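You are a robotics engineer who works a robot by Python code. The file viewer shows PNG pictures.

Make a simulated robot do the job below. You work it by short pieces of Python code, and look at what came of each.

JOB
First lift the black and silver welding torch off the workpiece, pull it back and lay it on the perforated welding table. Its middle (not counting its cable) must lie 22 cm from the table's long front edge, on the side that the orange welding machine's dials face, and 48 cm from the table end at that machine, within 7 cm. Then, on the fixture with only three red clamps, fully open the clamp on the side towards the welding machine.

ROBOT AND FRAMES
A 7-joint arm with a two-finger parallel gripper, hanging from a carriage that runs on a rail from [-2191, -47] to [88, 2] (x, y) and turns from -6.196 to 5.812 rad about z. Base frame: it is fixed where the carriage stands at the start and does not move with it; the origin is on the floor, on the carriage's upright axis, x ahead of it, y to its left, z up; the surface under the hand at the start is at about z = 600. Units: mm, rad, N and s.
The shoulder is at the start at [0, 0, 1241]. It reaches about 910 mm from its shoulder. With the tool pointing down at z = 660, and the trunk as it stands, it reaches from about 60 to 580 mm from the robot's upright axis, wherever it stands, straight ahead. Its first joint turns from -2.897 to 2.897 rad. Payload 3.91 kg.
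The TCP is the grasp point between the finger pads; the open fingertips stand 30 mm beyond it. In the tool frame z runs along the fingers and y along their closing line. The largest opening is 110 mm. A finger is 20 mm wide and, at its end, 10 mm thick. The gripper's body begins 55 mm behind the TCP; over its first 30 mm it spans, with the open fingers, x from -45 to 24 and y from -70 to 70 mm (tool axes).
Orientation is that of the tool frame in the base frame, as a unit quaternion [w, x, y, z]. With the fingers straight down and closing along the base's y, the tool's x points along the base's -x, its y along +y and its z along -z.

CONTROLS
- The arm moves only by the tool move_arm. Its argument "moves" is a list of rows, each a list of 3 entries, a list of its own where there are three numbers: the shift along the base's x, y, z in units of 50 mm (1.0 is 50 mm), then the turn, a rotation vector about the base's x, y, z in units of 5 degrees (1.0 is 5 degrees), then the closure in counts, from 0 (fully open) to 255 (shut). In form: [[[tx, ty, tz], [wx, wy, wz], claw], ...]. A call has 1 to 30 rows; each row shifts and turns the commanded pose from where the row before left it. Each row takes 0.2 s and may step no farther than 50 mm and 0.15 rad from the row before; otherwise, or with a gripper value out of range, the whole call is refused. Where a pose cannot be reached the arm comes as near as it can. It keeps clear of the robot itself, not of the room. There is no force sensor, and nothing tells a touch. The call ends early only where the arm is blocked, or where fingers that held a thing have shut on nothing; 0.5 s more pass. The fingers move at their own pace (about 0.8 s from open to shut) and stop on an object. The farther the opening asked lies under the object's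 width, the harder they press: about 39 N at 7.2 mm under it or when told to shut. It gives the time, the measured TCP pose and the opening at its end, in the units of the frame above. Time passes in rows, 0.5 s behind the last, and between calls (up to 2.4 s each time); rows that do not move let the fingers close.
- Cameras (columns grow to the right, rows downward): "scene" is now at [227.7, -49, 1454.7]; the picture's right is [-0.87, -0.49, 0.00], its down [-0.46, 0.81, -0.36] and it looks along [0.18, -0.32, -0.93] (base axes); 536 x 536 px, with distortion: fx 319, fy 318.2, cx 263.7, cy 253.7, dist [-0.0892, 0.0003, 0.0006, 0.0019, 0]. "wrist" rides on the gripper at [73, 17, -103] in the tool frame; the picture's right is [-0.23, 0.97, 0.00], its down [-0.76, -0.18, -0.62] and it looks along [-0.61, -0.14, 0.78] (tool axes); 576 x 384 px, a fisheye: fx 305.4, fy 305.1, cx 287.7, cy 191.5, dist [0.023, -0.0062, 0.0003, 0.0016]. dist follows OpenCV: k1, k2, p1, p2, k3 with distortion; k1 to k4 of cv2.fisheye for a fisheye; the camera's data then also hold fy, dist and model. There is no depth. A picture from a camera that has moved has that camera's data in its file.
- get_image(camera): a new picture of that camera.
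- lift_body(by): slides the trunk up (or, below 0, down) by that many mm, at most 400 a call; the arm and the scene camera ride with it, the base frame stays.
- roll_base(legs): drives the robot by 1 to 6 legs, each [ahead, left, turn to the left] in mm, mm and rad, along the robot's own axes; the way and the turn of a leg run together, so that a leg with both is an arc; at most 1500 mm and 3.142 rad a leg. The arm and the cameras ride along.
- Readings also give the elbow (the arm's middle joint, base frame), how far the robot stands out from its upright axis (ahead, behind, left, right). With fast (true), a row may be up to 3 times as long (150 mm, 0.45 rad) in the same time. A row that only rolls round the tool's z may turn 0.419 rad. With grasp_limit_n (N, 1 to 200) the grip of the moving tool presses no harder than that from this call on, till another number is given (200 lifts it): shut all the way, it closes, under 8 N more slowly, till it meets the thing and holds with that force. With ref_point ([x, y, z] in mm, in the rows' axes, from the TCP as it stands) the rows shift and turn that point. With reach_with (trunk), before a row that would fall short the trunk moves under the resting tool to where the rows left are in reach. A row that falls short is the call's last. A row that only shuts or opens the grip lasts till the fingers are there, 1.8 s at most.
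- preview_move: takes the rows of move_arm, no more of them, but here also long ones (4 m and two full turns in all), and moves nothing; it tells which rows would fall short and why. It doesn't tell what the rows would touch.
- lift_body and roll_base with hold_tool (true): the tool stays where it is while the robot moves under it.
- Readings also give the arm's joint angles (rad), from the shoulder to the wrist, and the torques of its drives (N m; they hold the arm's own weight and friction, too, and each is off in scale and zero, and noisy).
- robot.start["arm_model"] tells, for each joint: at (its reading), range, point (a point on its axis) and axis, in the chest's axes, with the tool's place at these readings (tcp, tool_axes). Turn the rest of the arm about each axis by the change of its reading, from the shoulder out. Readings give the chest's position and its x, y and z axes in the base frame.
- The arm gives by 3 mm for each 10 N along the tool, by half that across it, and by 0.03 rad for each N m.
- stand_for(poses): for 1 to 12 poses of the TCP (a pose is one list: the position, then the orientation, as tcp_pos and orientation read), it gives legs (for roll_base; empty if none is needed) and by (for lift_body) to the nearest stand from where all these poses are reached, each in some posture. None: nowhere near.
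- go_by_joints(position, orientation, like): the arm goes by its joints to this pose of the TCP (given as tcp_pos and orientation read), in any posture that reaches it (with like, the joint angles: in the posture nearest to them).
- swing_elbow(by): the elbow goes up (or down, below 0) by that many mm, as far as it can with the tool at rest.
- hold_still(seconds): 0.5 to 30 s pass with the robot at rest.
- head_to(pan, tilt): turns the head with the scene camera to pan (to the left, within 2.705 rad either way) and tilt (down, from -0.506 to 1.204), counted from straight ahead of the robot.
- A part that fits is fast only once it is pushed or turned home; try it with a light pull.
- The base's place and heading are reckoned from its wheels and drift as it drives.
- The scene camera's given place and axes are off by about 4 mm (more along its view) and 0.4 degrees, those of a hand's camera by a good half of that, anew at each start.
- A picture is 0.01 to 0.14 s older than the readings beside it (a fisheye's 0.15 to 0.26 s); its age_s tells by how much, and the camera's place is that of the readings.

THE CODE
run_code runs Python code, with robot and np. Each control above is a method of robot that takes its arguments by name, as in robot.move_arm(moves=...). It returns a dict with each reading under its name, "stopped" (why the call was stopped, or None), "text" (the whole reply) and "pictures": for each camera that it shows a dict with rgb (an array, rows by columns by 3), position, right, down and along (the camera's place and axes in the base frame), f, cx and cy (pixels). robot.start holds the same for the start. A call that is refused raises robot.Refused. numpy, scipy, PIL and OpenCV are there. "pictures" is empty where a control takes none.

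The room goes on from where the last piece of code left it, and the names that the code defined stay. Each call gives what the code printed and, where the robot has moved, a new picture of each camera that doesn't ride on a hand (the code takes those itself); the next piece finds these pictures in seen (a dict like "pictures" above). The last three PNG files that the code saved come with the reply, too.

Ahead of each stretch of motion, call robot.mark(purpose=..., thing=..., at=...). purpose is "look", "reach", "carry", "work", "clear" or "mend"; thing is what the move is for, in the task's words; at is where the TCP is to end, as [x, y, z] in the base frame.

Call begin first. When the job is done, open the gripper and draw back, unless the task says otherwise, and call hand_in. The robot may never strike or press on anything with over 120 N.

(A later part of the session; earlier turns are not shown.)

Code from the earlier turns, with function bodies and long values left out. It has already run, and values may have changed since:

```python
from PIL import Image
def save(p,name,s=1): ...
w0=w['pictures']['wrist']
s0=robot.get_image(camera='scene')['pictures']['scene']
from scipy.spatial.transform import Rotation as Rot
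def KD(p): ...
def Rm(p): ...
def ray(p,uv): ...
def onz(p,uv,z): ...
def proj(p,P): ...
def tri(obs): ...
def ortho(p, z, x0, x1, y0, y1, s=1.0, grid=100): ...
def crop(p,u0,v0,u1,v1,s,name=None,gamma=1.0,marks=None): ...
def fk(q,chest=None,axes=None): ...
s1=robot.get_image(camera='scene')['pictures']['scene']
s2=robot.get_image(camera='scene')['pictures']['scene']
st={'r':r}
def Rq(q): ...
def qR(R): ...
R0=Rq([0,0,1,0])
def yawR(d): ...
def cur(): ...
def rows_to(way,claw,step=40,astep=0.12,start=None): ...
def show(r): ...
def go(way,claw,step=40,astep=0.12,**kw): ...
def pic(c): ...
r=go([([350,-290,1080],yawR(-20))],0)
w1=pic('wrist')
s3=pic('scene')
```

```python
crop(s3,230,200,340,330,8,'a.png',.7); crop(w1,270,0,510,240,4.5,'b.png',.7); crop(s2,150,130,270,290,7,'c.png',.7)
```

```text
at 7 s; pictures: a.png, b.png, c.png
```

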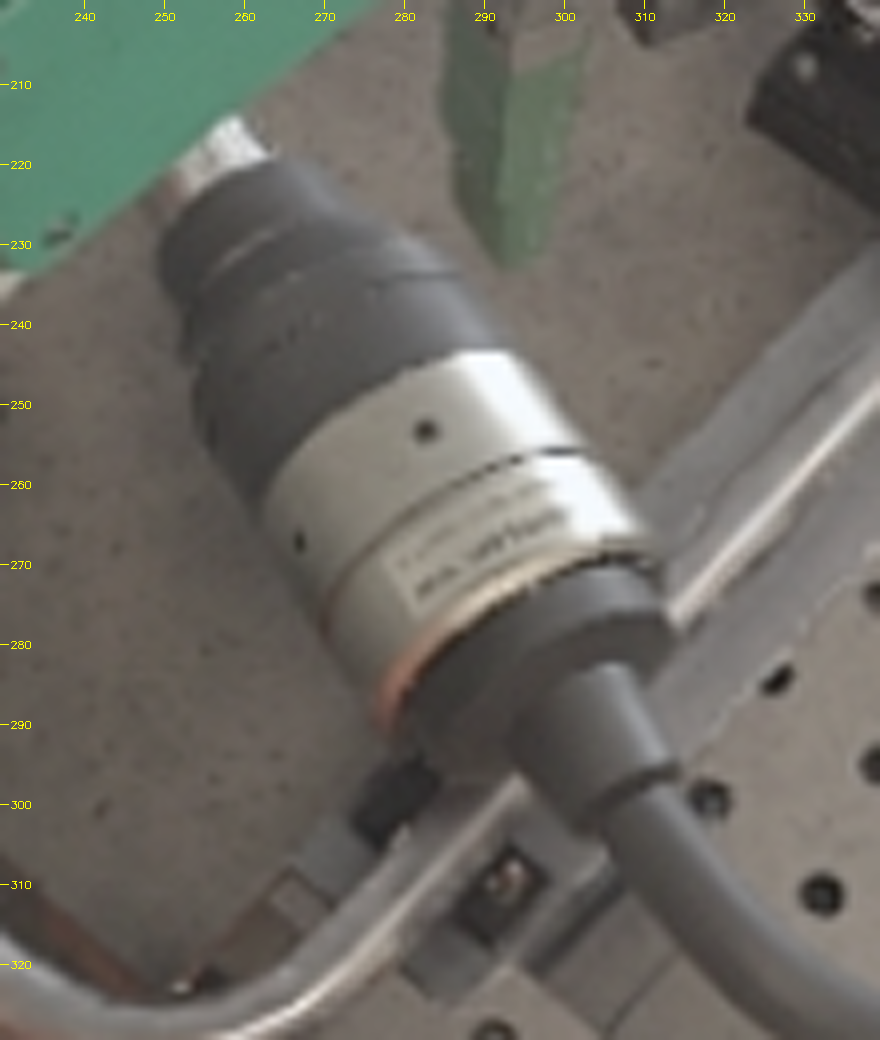

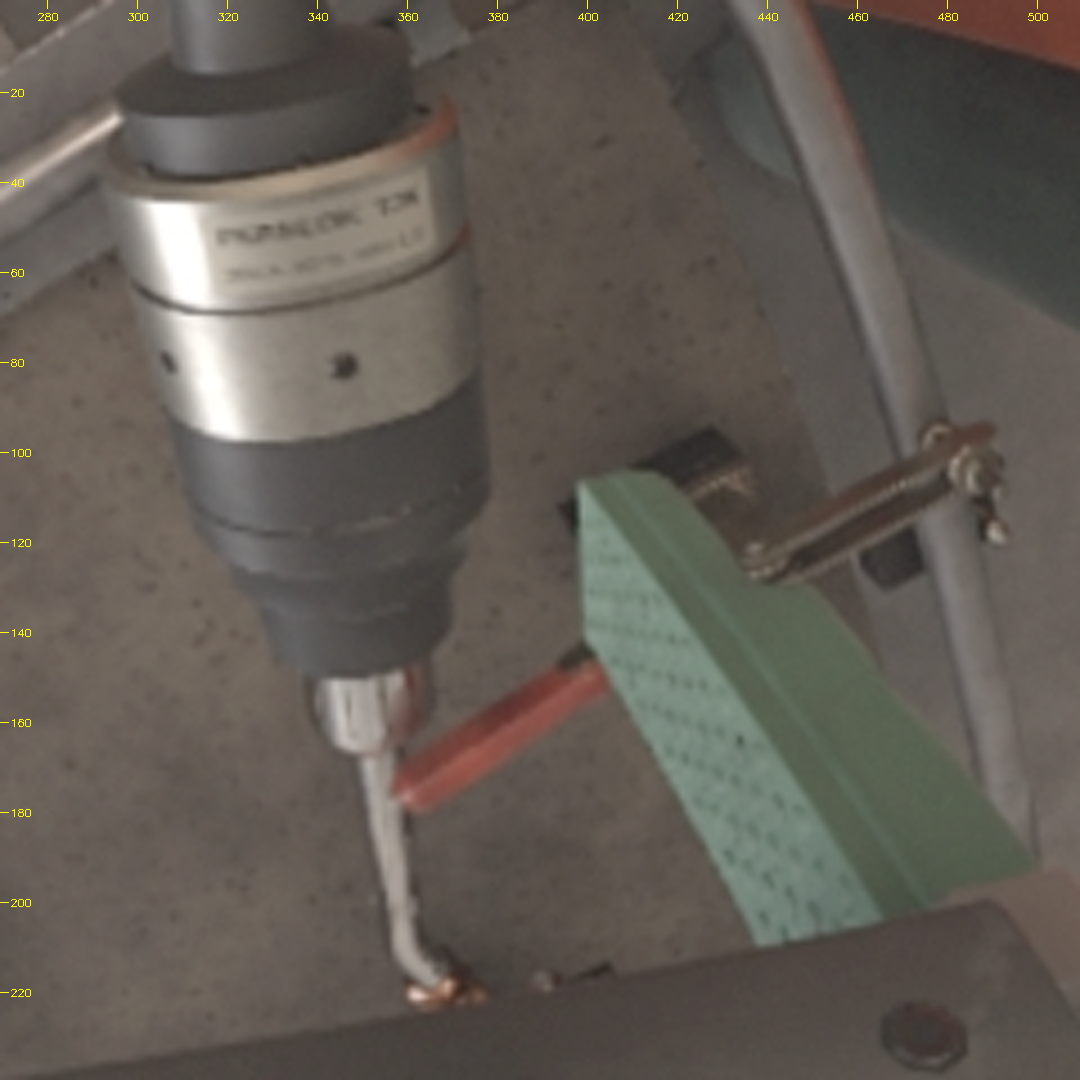

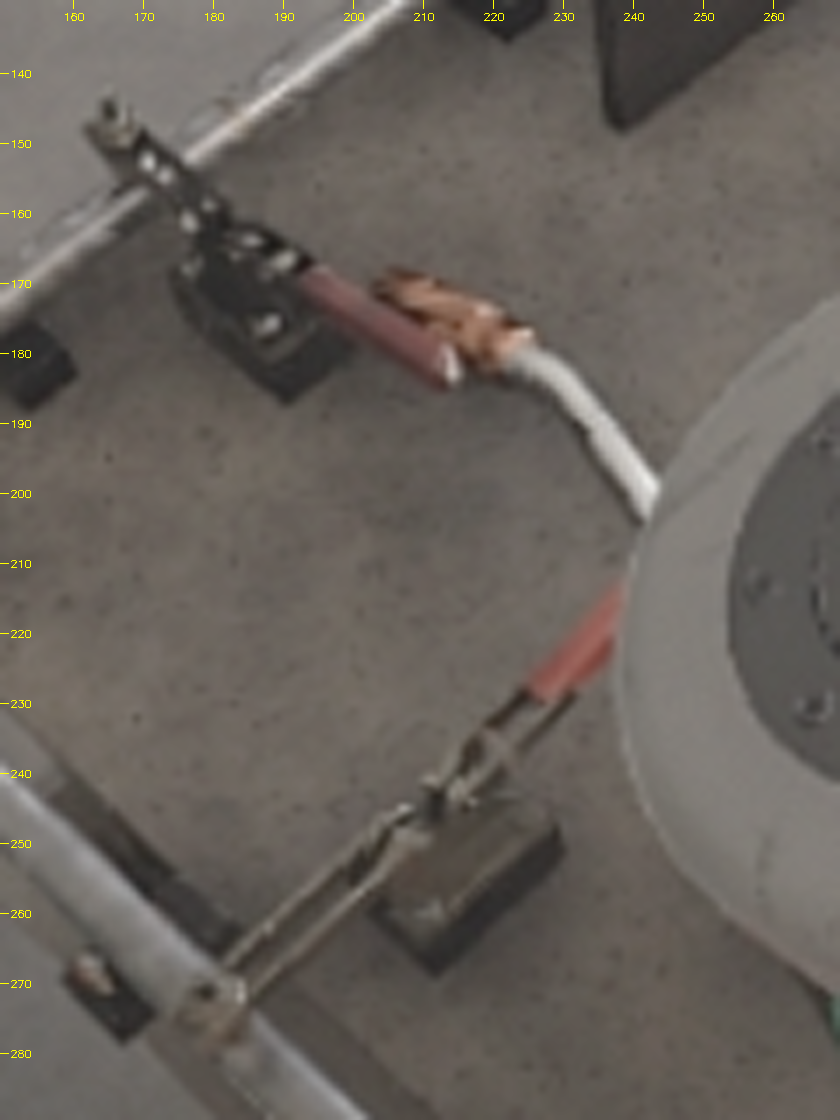

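```python
from scipy.optimize import least_squares
print(w1['position'])
print('screw',tri([(s3,(282.6,253.2)),(w1,(346,80.8))]))
# silhouette points of the big cylinder
sil=[(s3,(292,243)),(s3,(301.5,255.5)),(s3,(310,266)),(s3,(262,265)),(s3,(269.5,278.5)),(s3,(276.5,289)),(s3,(255,254)),(s3,(286.5,234)),
     (w1,(292,40)),(w1,(298.5,63)),(w1,(306,92)),(w1,(311.5,112)),(w1,(371,25)),(w1,(374,49)),(w1,(377,80)),(w1,(378.5,104)),
     (w0,(406.5,166)),(w0,(399,184))]
def axis_of(x): 
    d=np.array([np.cos(x[2])*np.cos(x[3]),np.sin(x[2])*np.cos(x[3]),-np.sin(x[3])]); return np.array([400,x[0],x[1]]),d
scr=tri([(s3,(282.6,253.2)),(w1,(346,80.8))])[0]
def res(x):
    c,d=axis_of(x); o=[]
    for p,uv in sil:
        e=ray(p,uv)[0]; n=np.cross(e,d); n/=np.linalg.norm(n); o.append(abs(n@(c-p['position']))-x[4])
    return o
f=least_squares(res,[-240,850,-.4,.2,40]); print(f.x[[0,1,4]],np.degrees(f.x[2:4]),f.fun)
tc,td=axis_of(f.x)
def on_axis(p,uv):
    e=ray(p,uv)[0]; s=np.linalg.lstsq(np.c_[td,-e],p['position']-tc,rcond=None)[0]; return s[0],tc+s[0]*td,p['position']+s[1]*e
for n,p,uv in [('relief end',s3,(308.5,299)),('back face',s3,(299,285)),('nut end',w1,(352.5,163)),('bend',w1,(359.5,210)),('bend',s2,(230,185)),('neck',s2,(242,201))]: print(n,on_axis(p,uv))
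print('bend',tri([(s2,(230,185)),(w1,(359.5,210))]))
print('nozzle start',tri([(s2,(222.5,179.5)),(w1,(366,217.5)),(s0,(164,177))]))
print('nozzle tip',tri([(s2,(204,170)),(s0,(143.5,170))]),onz(s2,(204,170),780))
print('back handle tip',tri([(s2,(214,182.5)),(w1,(390,217.5)),(s0,(157,181))]))
print('handle red start',tri([(s2,(227.5,228.5)),(w1,(402,146))]))
print('spindle',tri([(s2,(180,274)),(w1,(486,103)),(s0,(145,279)),(s1,(922/2,972/2))]))
print('front handle red start',tri([(w0,(315,208)),(w1,(443/2,352/2))]))
print('plate block corner',tri([(s2,(230,250.5)),(w1,(394,112))]))
for z in (820,840,860,880): print(z,onz(w1,[(358.5,177),(402,146)],z))
```

```text
[ 285.1 -247.4 1180.8]
screw (array([ 391.5, -250.3,  896. ]), [[0.1, 0.1], [0.1, 0.2]])
[-255.   848.9   40.5] [-18.6  13.4] [-1.3 -0.8  0.4 -1.8 -0.2 -1.1 -1.4  0.6 -0.1 -0.4 -0.2 -0.7  0.5  1.
  1.4  1.4  3.3 -0.6]
relief end (np.float64(-110.35741958382359), array([ 298.3, -220.7,  874.4]), array([ 297.8, -222.5,  874.9]))
back face (np.float64(-74.94622775875713), array([ 330.9, -231.7,  866.2]), array([ 330.4, -233.5,  866.7]))
nut end (np.float64(147.44508691493076), array([ 535.9, -300.8,  814.8]), array([ 536.2, -300.1,  814.9]))
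bend (np.float64(273.0726899869989), array([ 651.8, -339.8,  785.7]), array([ 652.9, -336.6,  786.1]))
bend (np.float64(270.16785738930224), array([ 649.1, -338.9,  786.4]), array([ 649.3, -338.2,  786.2]))
neck (np.float64(198.65472305608338), array([ 583.2, -316.7,  802.9]), array([ 582.7, -318.2,  803.4]))
bend (array([ 643.6, -334.3,  795.8]), [[0.0, -0.1], [0.0, -0.1]])
nozzle start (array([ 676.1, -334. ,  787.3]), [[-0.8, 0.4], [0.0, 0.2], [0.8, -0.4]])
nozzle tip (array([ 665. , -284.4,  881.8]), [[0.1, -0.2], [-0.0, 0.2]]) [[ 739.6 -326.5  780. ]]
back handle tip (array([ 646.8, -290.8,  842.2]), [[-0.1, 0.7], [-0.5, 1.7], [0.1, 0.5]])
handle red start (array([ 530.7, -227.5,  843.6]), [[0.2, 1.1], [-0.1, 1.9]])
spindle (array([531.2, -89.9, 836.4]), [[0.2, -1.3], [0.2, -1.1], [-0.4, -0.2], [-1.0, -0.5]])
front handle red start (array([ 440.2, -460.7,  836.2]), [[-0.1, 0.3], [0.0, -0.4]])
plate block corner (array([ 515.2, -211.9,  778.4]), [[0.2, 0.6], [0.1, 1.1]])
820 [[ 560.  -302.5  820. ]
 [ 545.  -224.9  820. ]]
840 [[ 544.7 -299.5  840. ]
 [ 530.6 -226.2  840. ]]
860 [[ 529.5 -296.4  860. ]
 [ 516.2 -227.4  860. ]]
880 [[ 514.3 -293.4  880. ]
 [ 501.8 -228.6  880. ]]
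at 7 s; pictures: none, as the robot has not moved
```

```python
bend=np.array([643.6,-334.3,795.8])
def res2(x):
    c,d=axis_of(x); o=res(x)[:16]
    v=scr-c; o.append(2*(np.linalg.norm(v-(v@d)*d)-x[4])); v=bend-c; o+=list(v-(v@d)*d)
    return o
f=least_squares(res2,f.x); print(f.x[[0,1,4]],np.degrees(f.x[2:4]),f.fun); tc,td=axis_of(f.x)
tl=np.cross([0,0,1],td); tl/=np.linalg.norm(tl); tu=np.cross(td,tl)
def ring(s,r,a0=-90,a1=90): 
    a=np.radians(np.linspace(a0,a1,13)); return tc+s*td+r*(np.outer(np.cos(a),tu)+np.outer(np.sin(a),tl))
prof=[(-110,14),(-78,33),(-60,40),(-2,40),(30,39),(58,30),(85,24),(122,14),(200,7)]
M=np.vstack([ring(*p) for p in prof])
crop(s3,230,200,340,330,7,'a.png',.7,M); crop(w1,270,0,420,240,4.5,'b.png',.7,M)
C=[]
for uv in [(310,302),(322,318),(345,331),(375,334),(398,331),(410,312),(425,295),(450,275),(480,257),(506,245)]: C.append(uv)
crop(s3,380,220,536,360,6,'c.png',.8)
```

```text
[-254.4  852.9   40. ] [-18.2  12.6] [-1.5 -1.1  0.1 -1.   0.6 -0.1 -0.8  0.4  0.5  0.4  0.8  0.5  0.2  0.4
  0.5  0.   0.1  0.1  0.3 -0. ]
at 7 s; pictures: a.png, b.png, c.png
```

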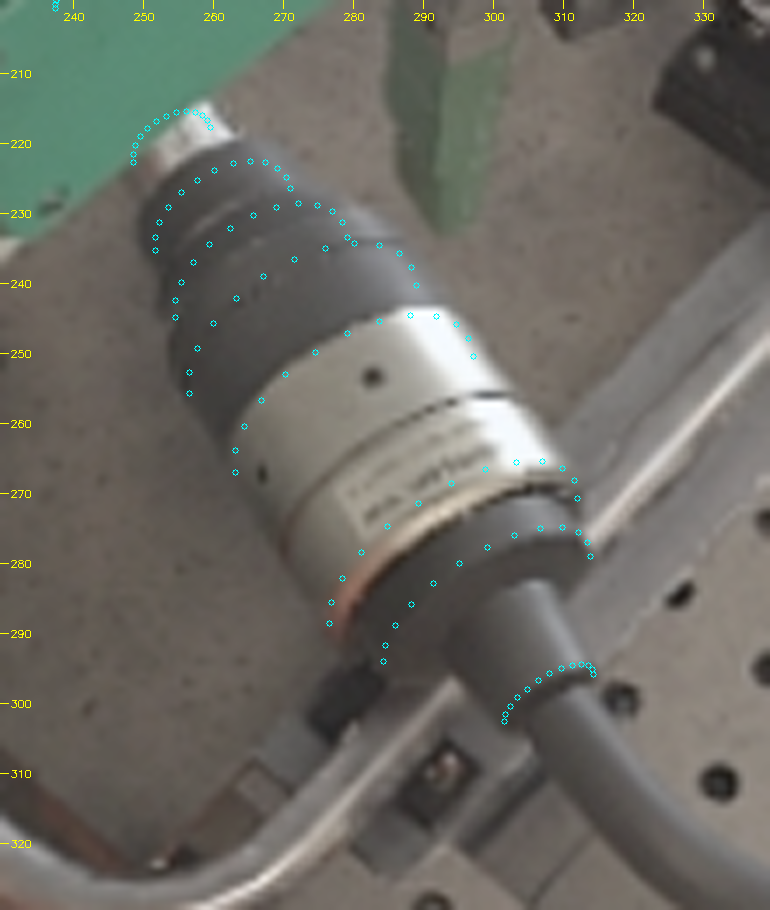

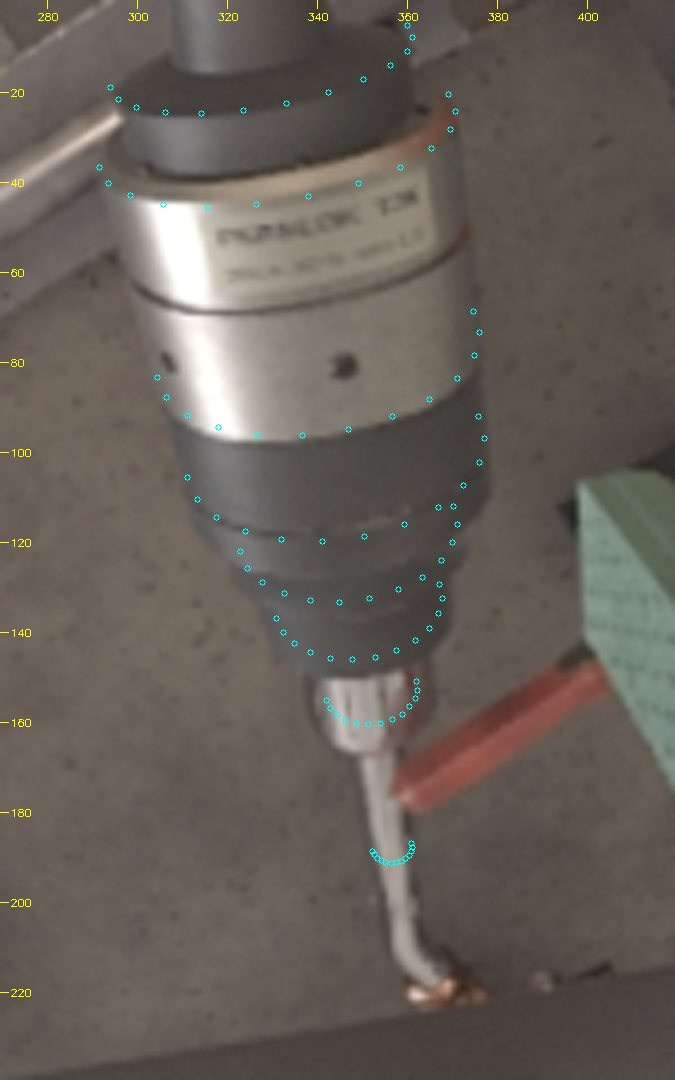

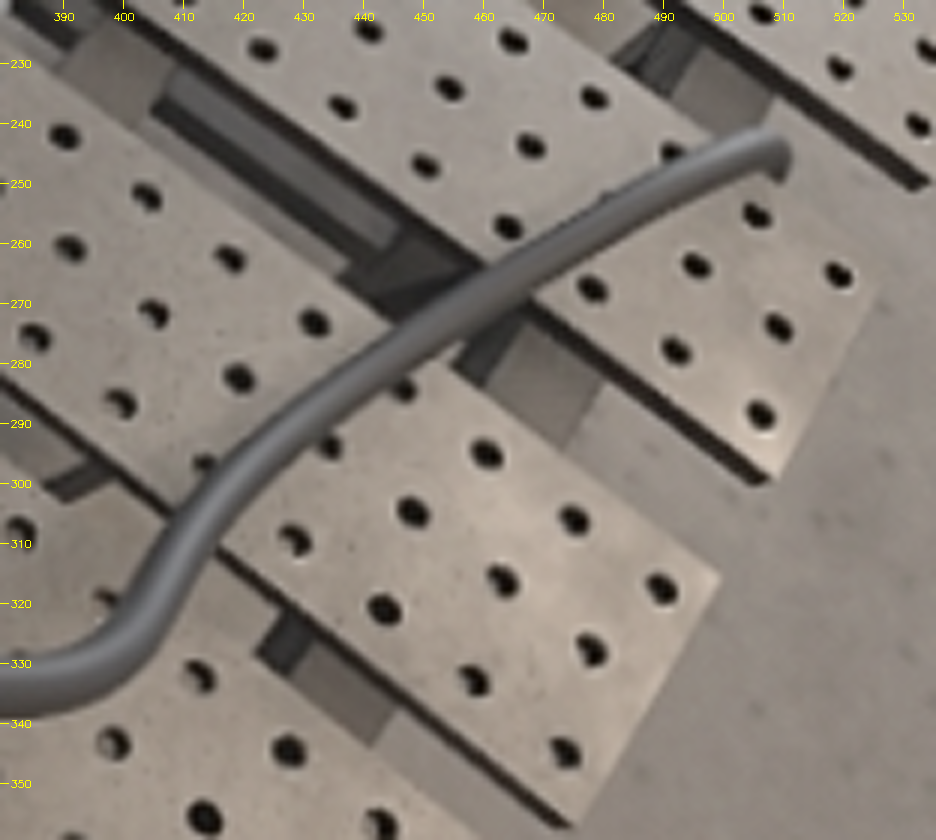

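```python
G=tc+15*td
RG=Rot.from_matrix(np.c_[-td,tl,-tu]); print(G,qR(RG))
robot.mark(purpose='reach',thing='welding torch',at=G.tolist())
r=go([(G+95*tu,RG)],0)
w2=pic('wrist'); s4=pic('scene'); crop(w2,100,0,520,280,2.6,'a.png',.7,M)
```

```text
[ 413.9 -259.   849.7] [np.float64(-0.10794890307919332), np.float64(0.15744352185738142), np.float64(0.9814574340103234), np.float64(0.017316956286104763)]
stopped None; t 8.7; tcp_pos [435.1, -266.8, 944.1]; orientation [-0.106, 0.158, 0.982, 0.018]; width 109.9; joint angles [-0.218, 1.349, 1.587, 1.506, -1.529, -1.667, -0.979]; joint torques [-0.87, 19.29, -8.51, 1.15, -0.3, -0.21, 0.02]; elbow [346.8, 36.5, 1162.5]; chest position [0.7, -1.0, 1241.2];
at 9 s; pictures: scene, a.png
```

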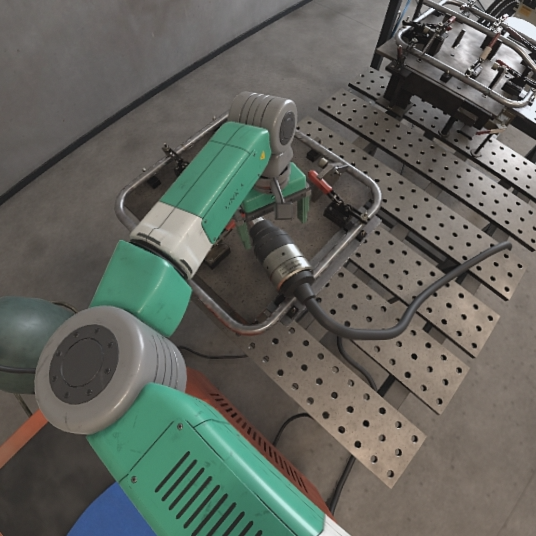

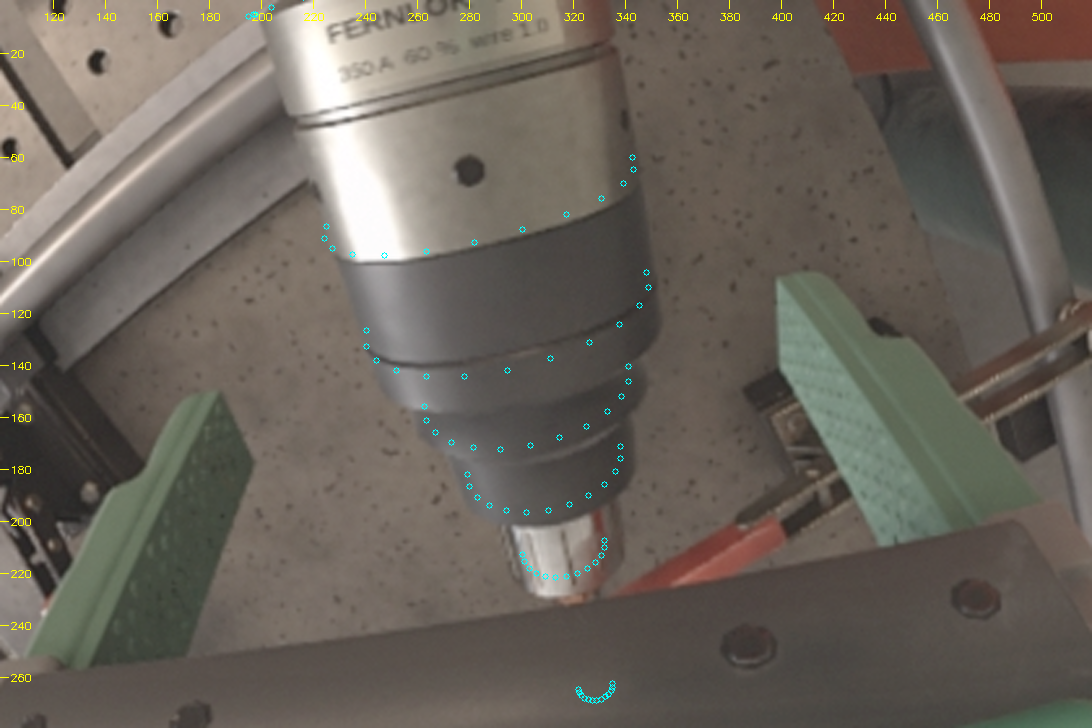

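```python
G=tc+14*td+0.8*tl
rows=rows_to([(G+25*tu,RG,0,40),(G,RG,0,14)],0)+[[[0,0,0],[0,0,0],0],[[0,0,0],[0,0,0],255]]
r=robot.move_arm(moves=rows); st['r']=r; show(r)
w3=pic('wrist'); s5=pic('scene'); save(w3,'a.png',2); crop(s5,150,130,350,330,5,'b.png',.7)
```

```text
stopped None; t 11.0; tcp_pos [414.9, -259.2, 847.9]; orientation [-0.108, 0.158, 0.981, 0.017]; width 85.7; joint angles [-0.241, 1.227, 1.712, 1.489, -1.417, -1.532, -0.963]; joint torques [-0.51, 17.61, -8.22, 1.48, -0.66, -0.77, 0.02]; elbow [330.0, 45.8, 1115.8]; chest position [1.0, -1.2, 1241.4];
at 11 s; pictures: scene, a.png, b.png
```

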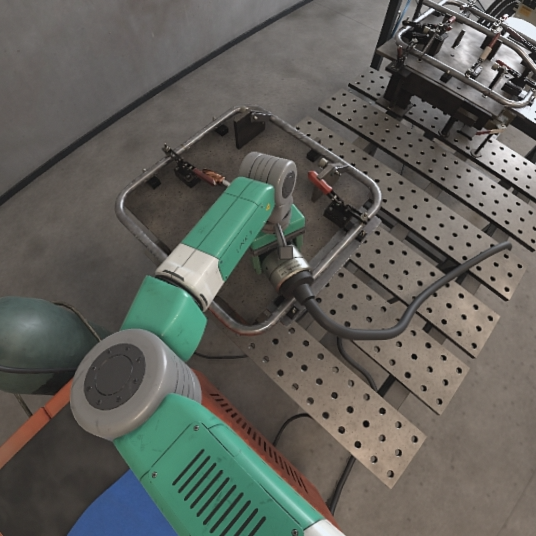

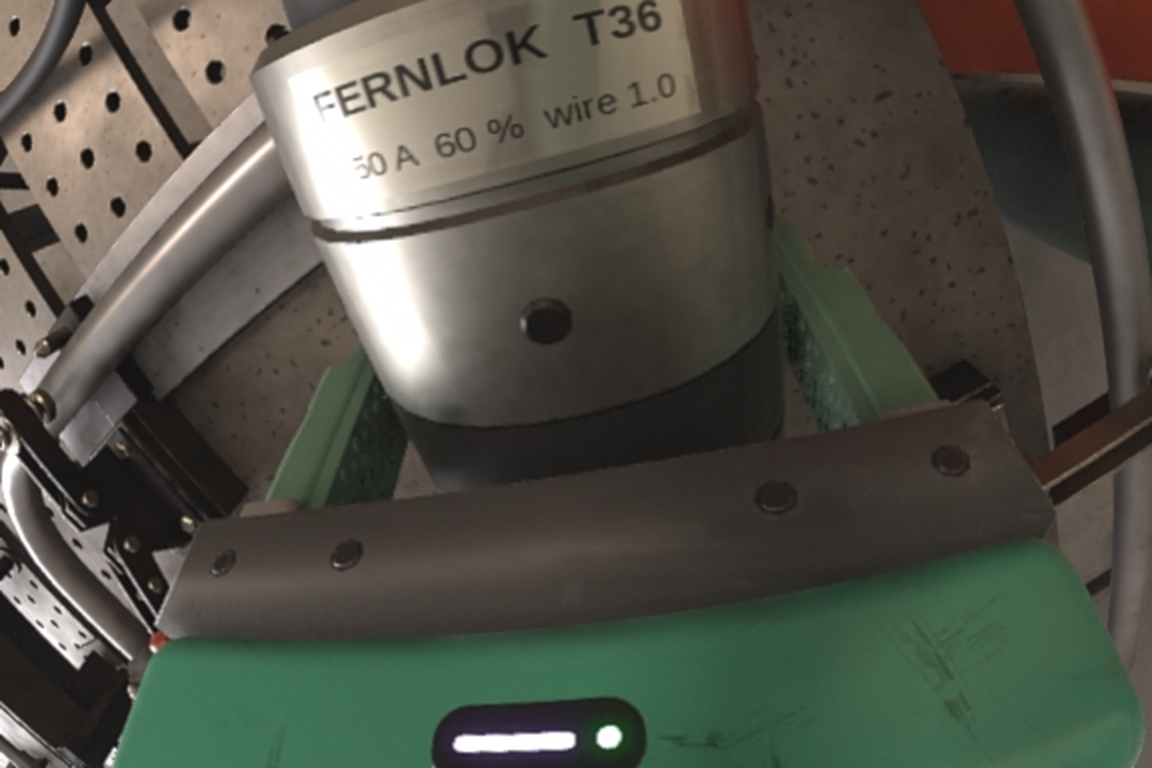

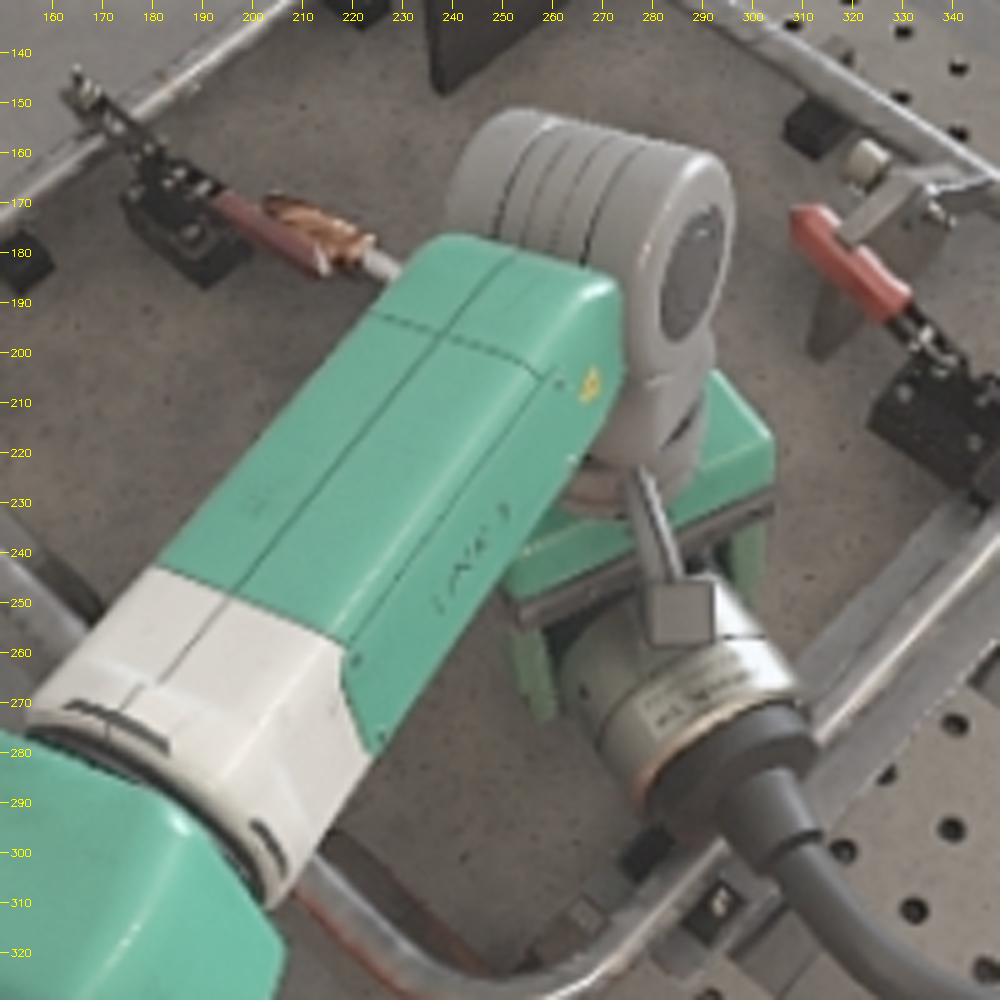

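```python
p,R=cur()
robot.mark(purpose='carry',thing='welding torch',at=(p+[-10,-36,85]).tolist())
r=go([(p+[0,-4,10],R,255,6),(p+[-5,-28,18],R,255,9),(p+[-10,-36,85],R,255,18)],255)
w4=pic('wrist'); s6=pic('scene'); save(w4,'a.png',2); crop(s6,150,100,400,350,4,'b.png',.7)
```

```text
stopped None; t 13.9; tcp_pos [405.3, -293.6, 934.8]; orientation [-0.104, 0.153, 0.983, 0.017]; width 84.1; joint angles [-0.175, 1.328, 1.595, 1.548, -1.513, -1.644, -1.073]; joint torques [-0.25, 24.93, -15.41, 2.14, -1.58, -0.97, 0.19]; elbow [347.1, 22.3, 1155.1]; chest position [-1.6, -0.7, 1240.9];
at 14 s; pictures: scene, a.png, b.png
```

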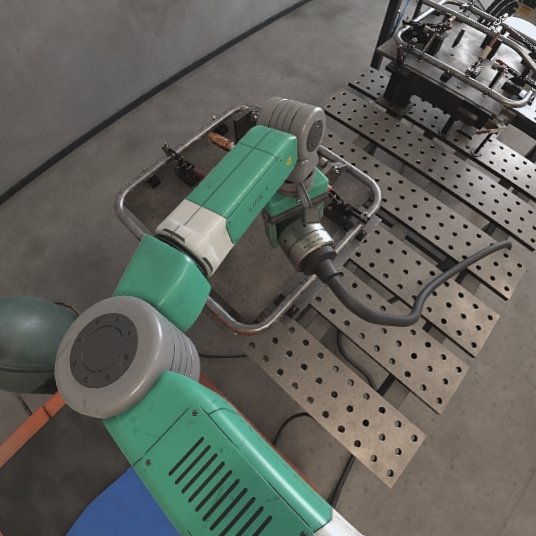

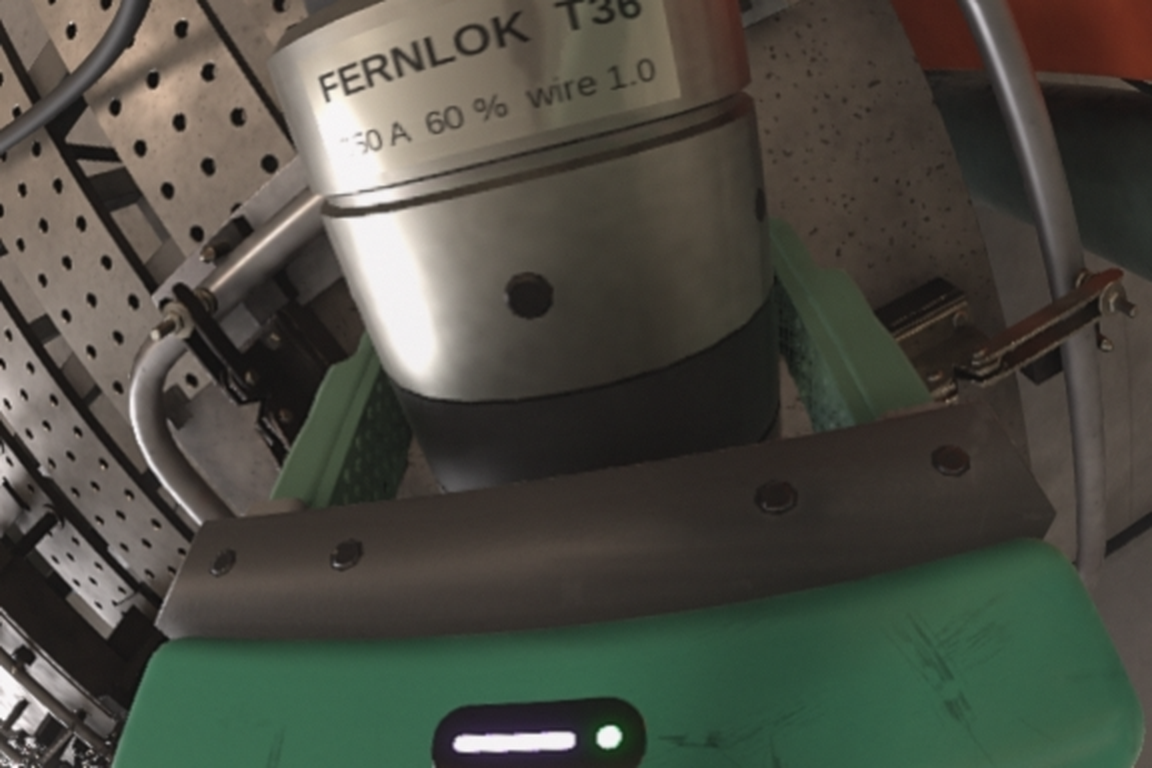

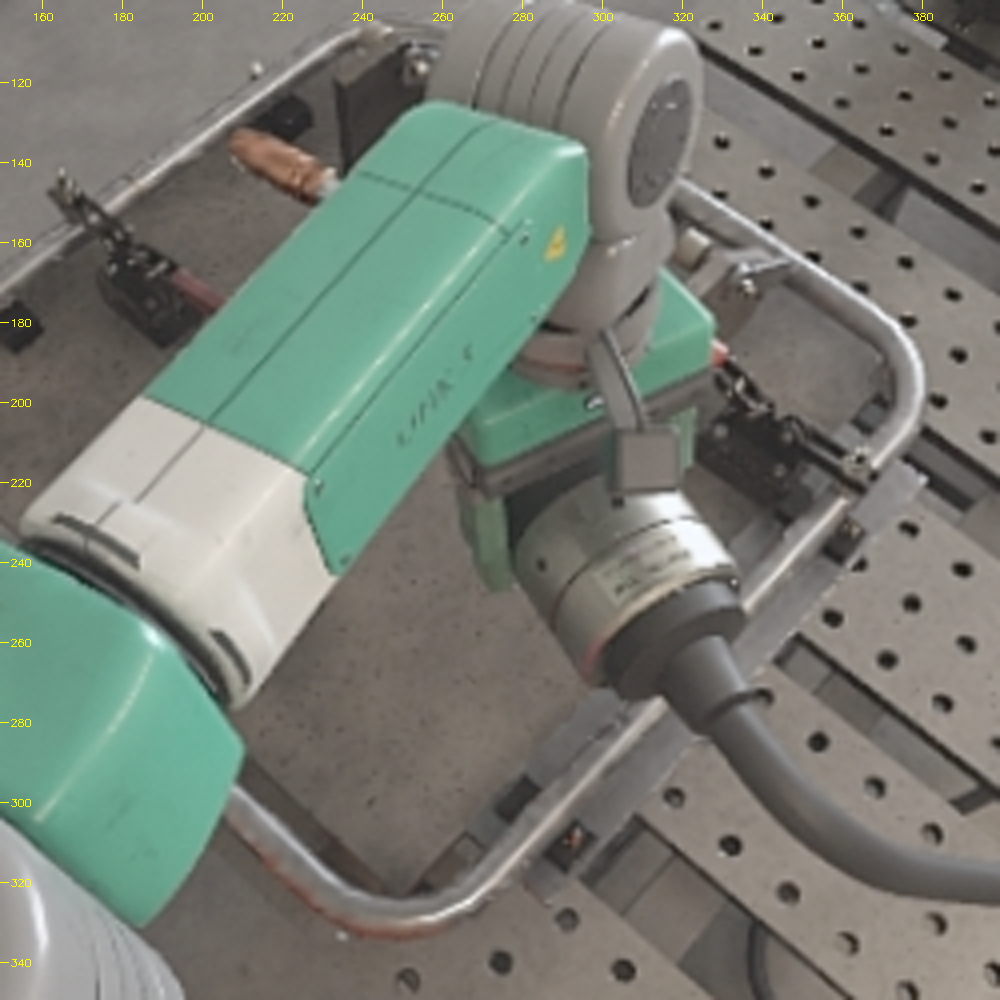

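```python
T0=np.c_[td,tl,tu]
def cyl_hit(p,uv,rad=41):
    e=ray(p,uv)[0]@T0; o=(p['position']-tc)@T0
    a=e[1]**2+e[2]**2;b=2*(o[1]*e[1]+o[2]*e[2]);c=o[1]**2+o[2]**2-rad**2
    t=(-b-np.sqrt(b*b-4*a*c))/(2*a); return o+t*e
X,e=tri([(s3,(282.6,253.2)),(w1,(346,80.8)),(w2,(280,65.3)),(w3,(272.5,160.5))]); print(X,e,(X-tc)@T0)
rad=np.hypot(*((X-tc)@T0)[1:])
tipL=(onz(s5,(204,170),782)[0]-tc)@T0; nsL=(np.array([676.1,-334,787.3])-tc)@T0; print(tipL,nsL)
F={'screw':(X-tc)@T0,'F':cyl_hit(w3,(162,54),rad),'zero':cyl_hit(w3,(334,43),rad),'A':cyl_hit(w3,(203,77.5),rad),'screw2':cyl_hit(s5,(266.3,268),rad),'tip':tipL,'ns':nsL,'rel':np.array([-110,0,0.])}
def fitpose(obs,c0,Rg):
    def rs(x):
        Rr=Rot.from_rotvec(x[3:]).as_matrix()@Rg
        return np.concatenate([proj(p,x[:3]+Rr@F[k])[0]-uv for p,k,uv in obs])
    f=least_squares(rs,np.r_[c0,0,0,0],x_scale=[1,1,1,.01,.01,.01]); Rr=Rot.from_rotvec(f.x[3:]).as_matrix()@Rg
    print('origin',f.x[:3],'ypr',Rot.from_matrix(Rr).as_euler('ZYX',degrees=True),'res',f.fun,'tip',f.x[:3]+Rr@F['tip']); return f.x[:3],Rr
c1,T1=fitpose([(w4,'screw',(264.5,147.5)),(w4,'F',(163.5,44.5)),(w4,'zero',(323.5,35)),(w4,'A',(201,68)),(s6,'screw2',(284.8,240.7)),(s6,'tip',(207.5,134.5)),(s6,'ns',(230,145.5)),(s6,'rel',(331,277))],tc+[-10,-36,85],T0)
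p,R=cur(); print('in hand',R.inv().apply(c1-p))
Image.fromarray(ortho(s6,600,-250,550,-1000,-50,1.1)).save('a.png')
```

```text
[ 392.8 -249.7  891. ] [[-0.8, 0.9], [0.3, -0.6], [-0.4, -0.4], [-7.8, 8.3]] [-16.4   2.2  35.4]
[351.3  37.7   5.6] [294.5  10.7  -1.6]
origin [ 389.5 -291.6  934.9] ypr [-16.9   8.7  -1.5] res [-3.7  4.7  2.4 -0.1 -0.9 -0.7  2.2 -3.4  0.2  0.7  0.2  1.  -1.9  0.6
  3.2 -1.9] tip [ 733.4 -356.5  886.1]
in hand [15.3 -2.9  3.2]
at 14 s; pictures: a.png
```

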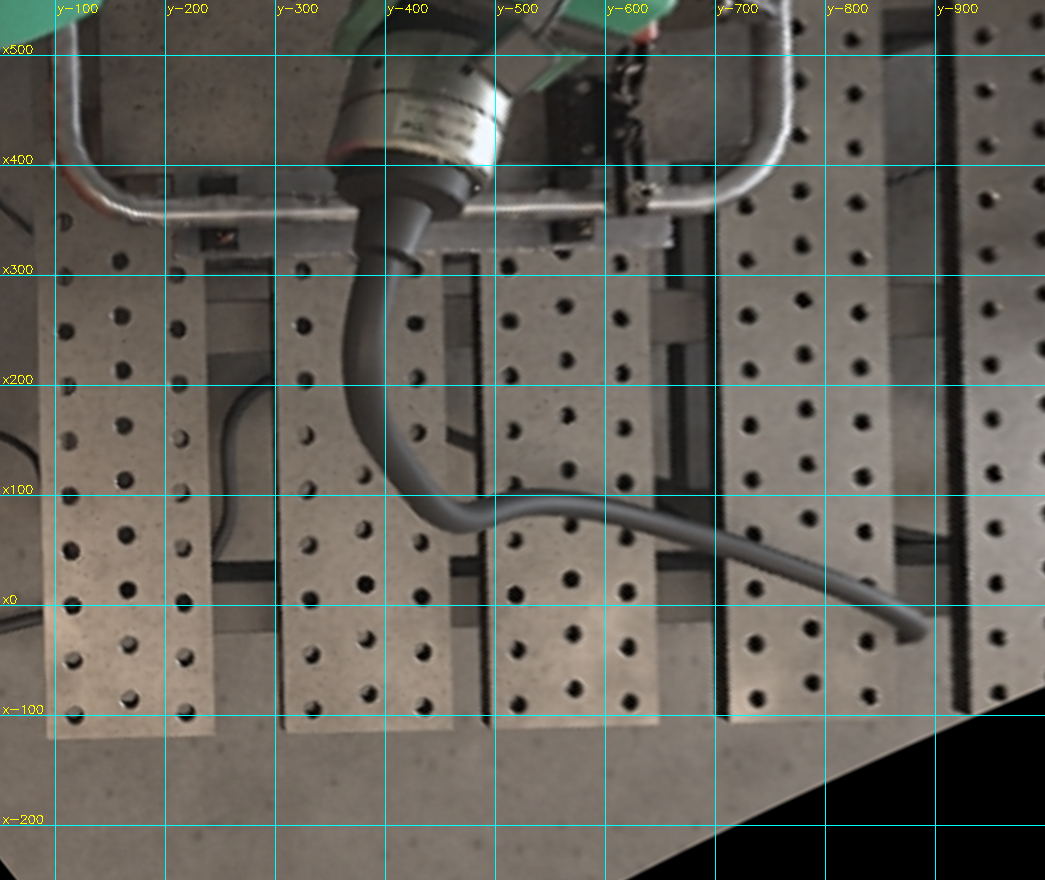

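```python
p,R=cur()
Hc=R.inv().apply(c1-p); HR=R.inv().as_matrix()@T1
def toolR(yaw,pitch,roll=0): return Rot.from_euler('ZYX',[yaw,pitch,roll],degrees=True)*R0
robot.mark(purpose='carry',thing='welding torch',at=[0,-480,940])
r=go([([375,-300,960],toolR(-18,7),255,18),([250,-360,965],toolR(-18,4),255,32),([60,-455,955],toolR(-18,4),255,35),([0,-480,940],toolR(-18,4),255,22)],255)
w5=pic('wrist'); s7=pic('scene'); save(w5,'a.png',2); save(s7,'b.png',2)
```

```text
stopped None; t 18.2; tcp_pos [-0.2, -478.7, 938.3]; orientation [-0.042, 0.163, 0.986, 0.009]; width 84.0; joint angles [0.634, 1.271, 1.58, 1.792, -1.353, -1.588, -2.093]; joint torques [-0.95, 21.68, -16.74, 2.27, -0.07, 0.84, -0.25]; elbow [252.6, -226.6, 1132.7]; chest position [-0.3, 0.9, 1239.0];
at 18 s; pictures: scene, a.png, b.png
```

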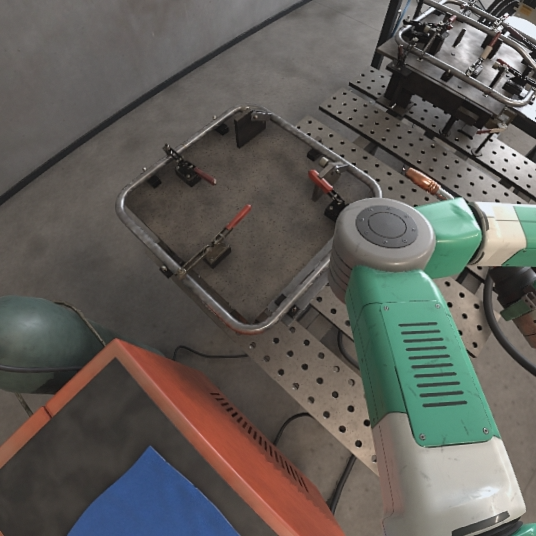

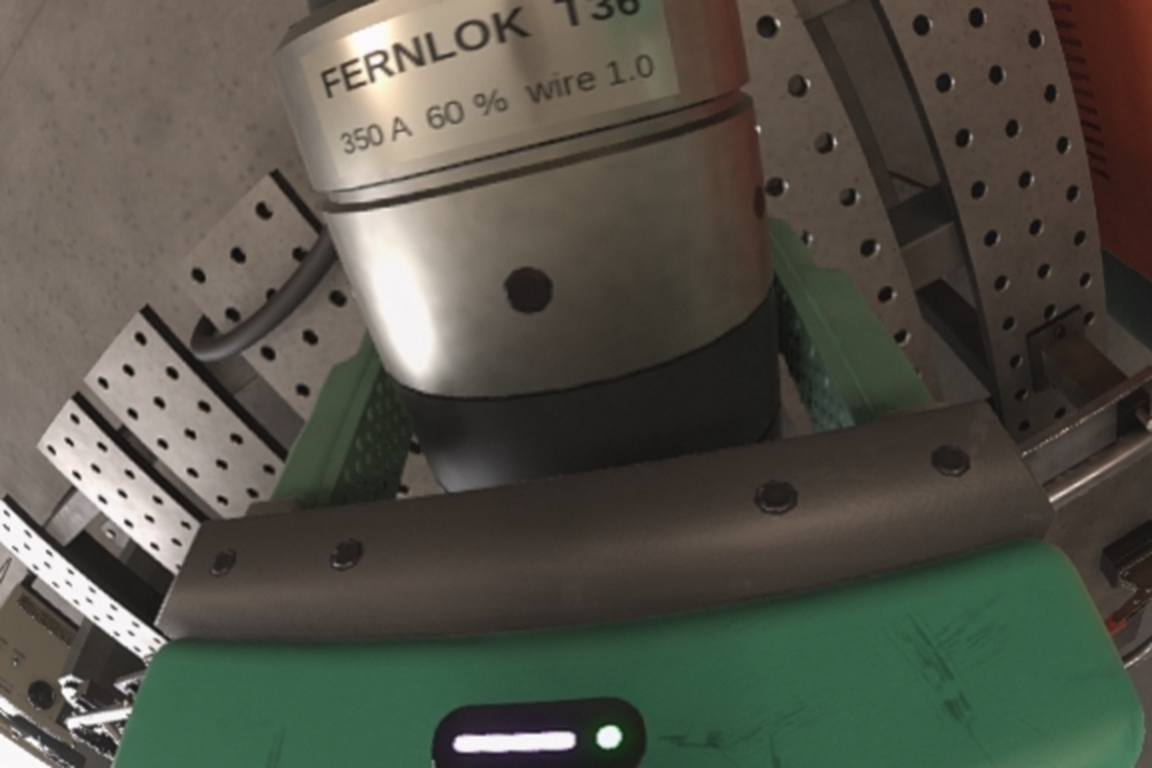

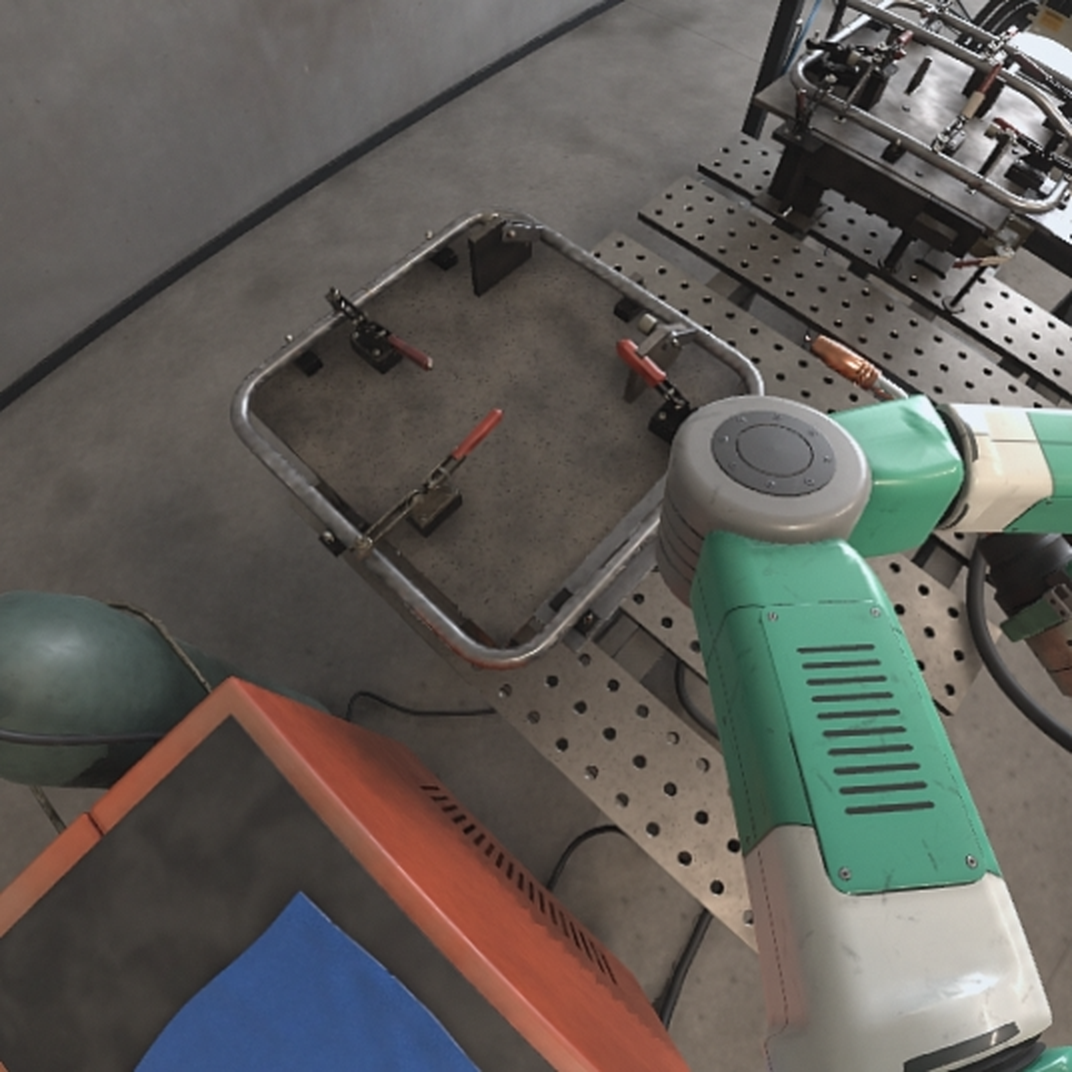

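```python
robot.mark(purpose='look',thing='place for the torch on the welding table',at=cur()[0].tolist())
r=robot.head_to(pan=-1.7,tilt=1.12); st['r']=r; show(r)
s8=pic('scene'); save(s8,'a.png',2); crop(s7,160,190,270,290,9,'b.png',.7)
Image.fromarray(ortho(s8,600,-350,550,-1000,-50,1.1)).save('c.png')
```

```text
stopped None; t 19.9; tcp_pos [0.0, -478.8, 938.5]; orientation [-0.042, 0.163, 0.986, 0.009]; width 84.0; joint angles [0.634, 1.271, 1.58, 1.792, -1.353, -1.588, -2.093]; joint torques [-0.73, 21.55, -16.08, 2.98, 0.01, 0.79, -0.24]; elbow [255.6, -232.8, 1132.3]; chest position [-0.4, 0.8, 1239.0];
at 20 s; pictures: scene, a.png, b.png, c.png
```

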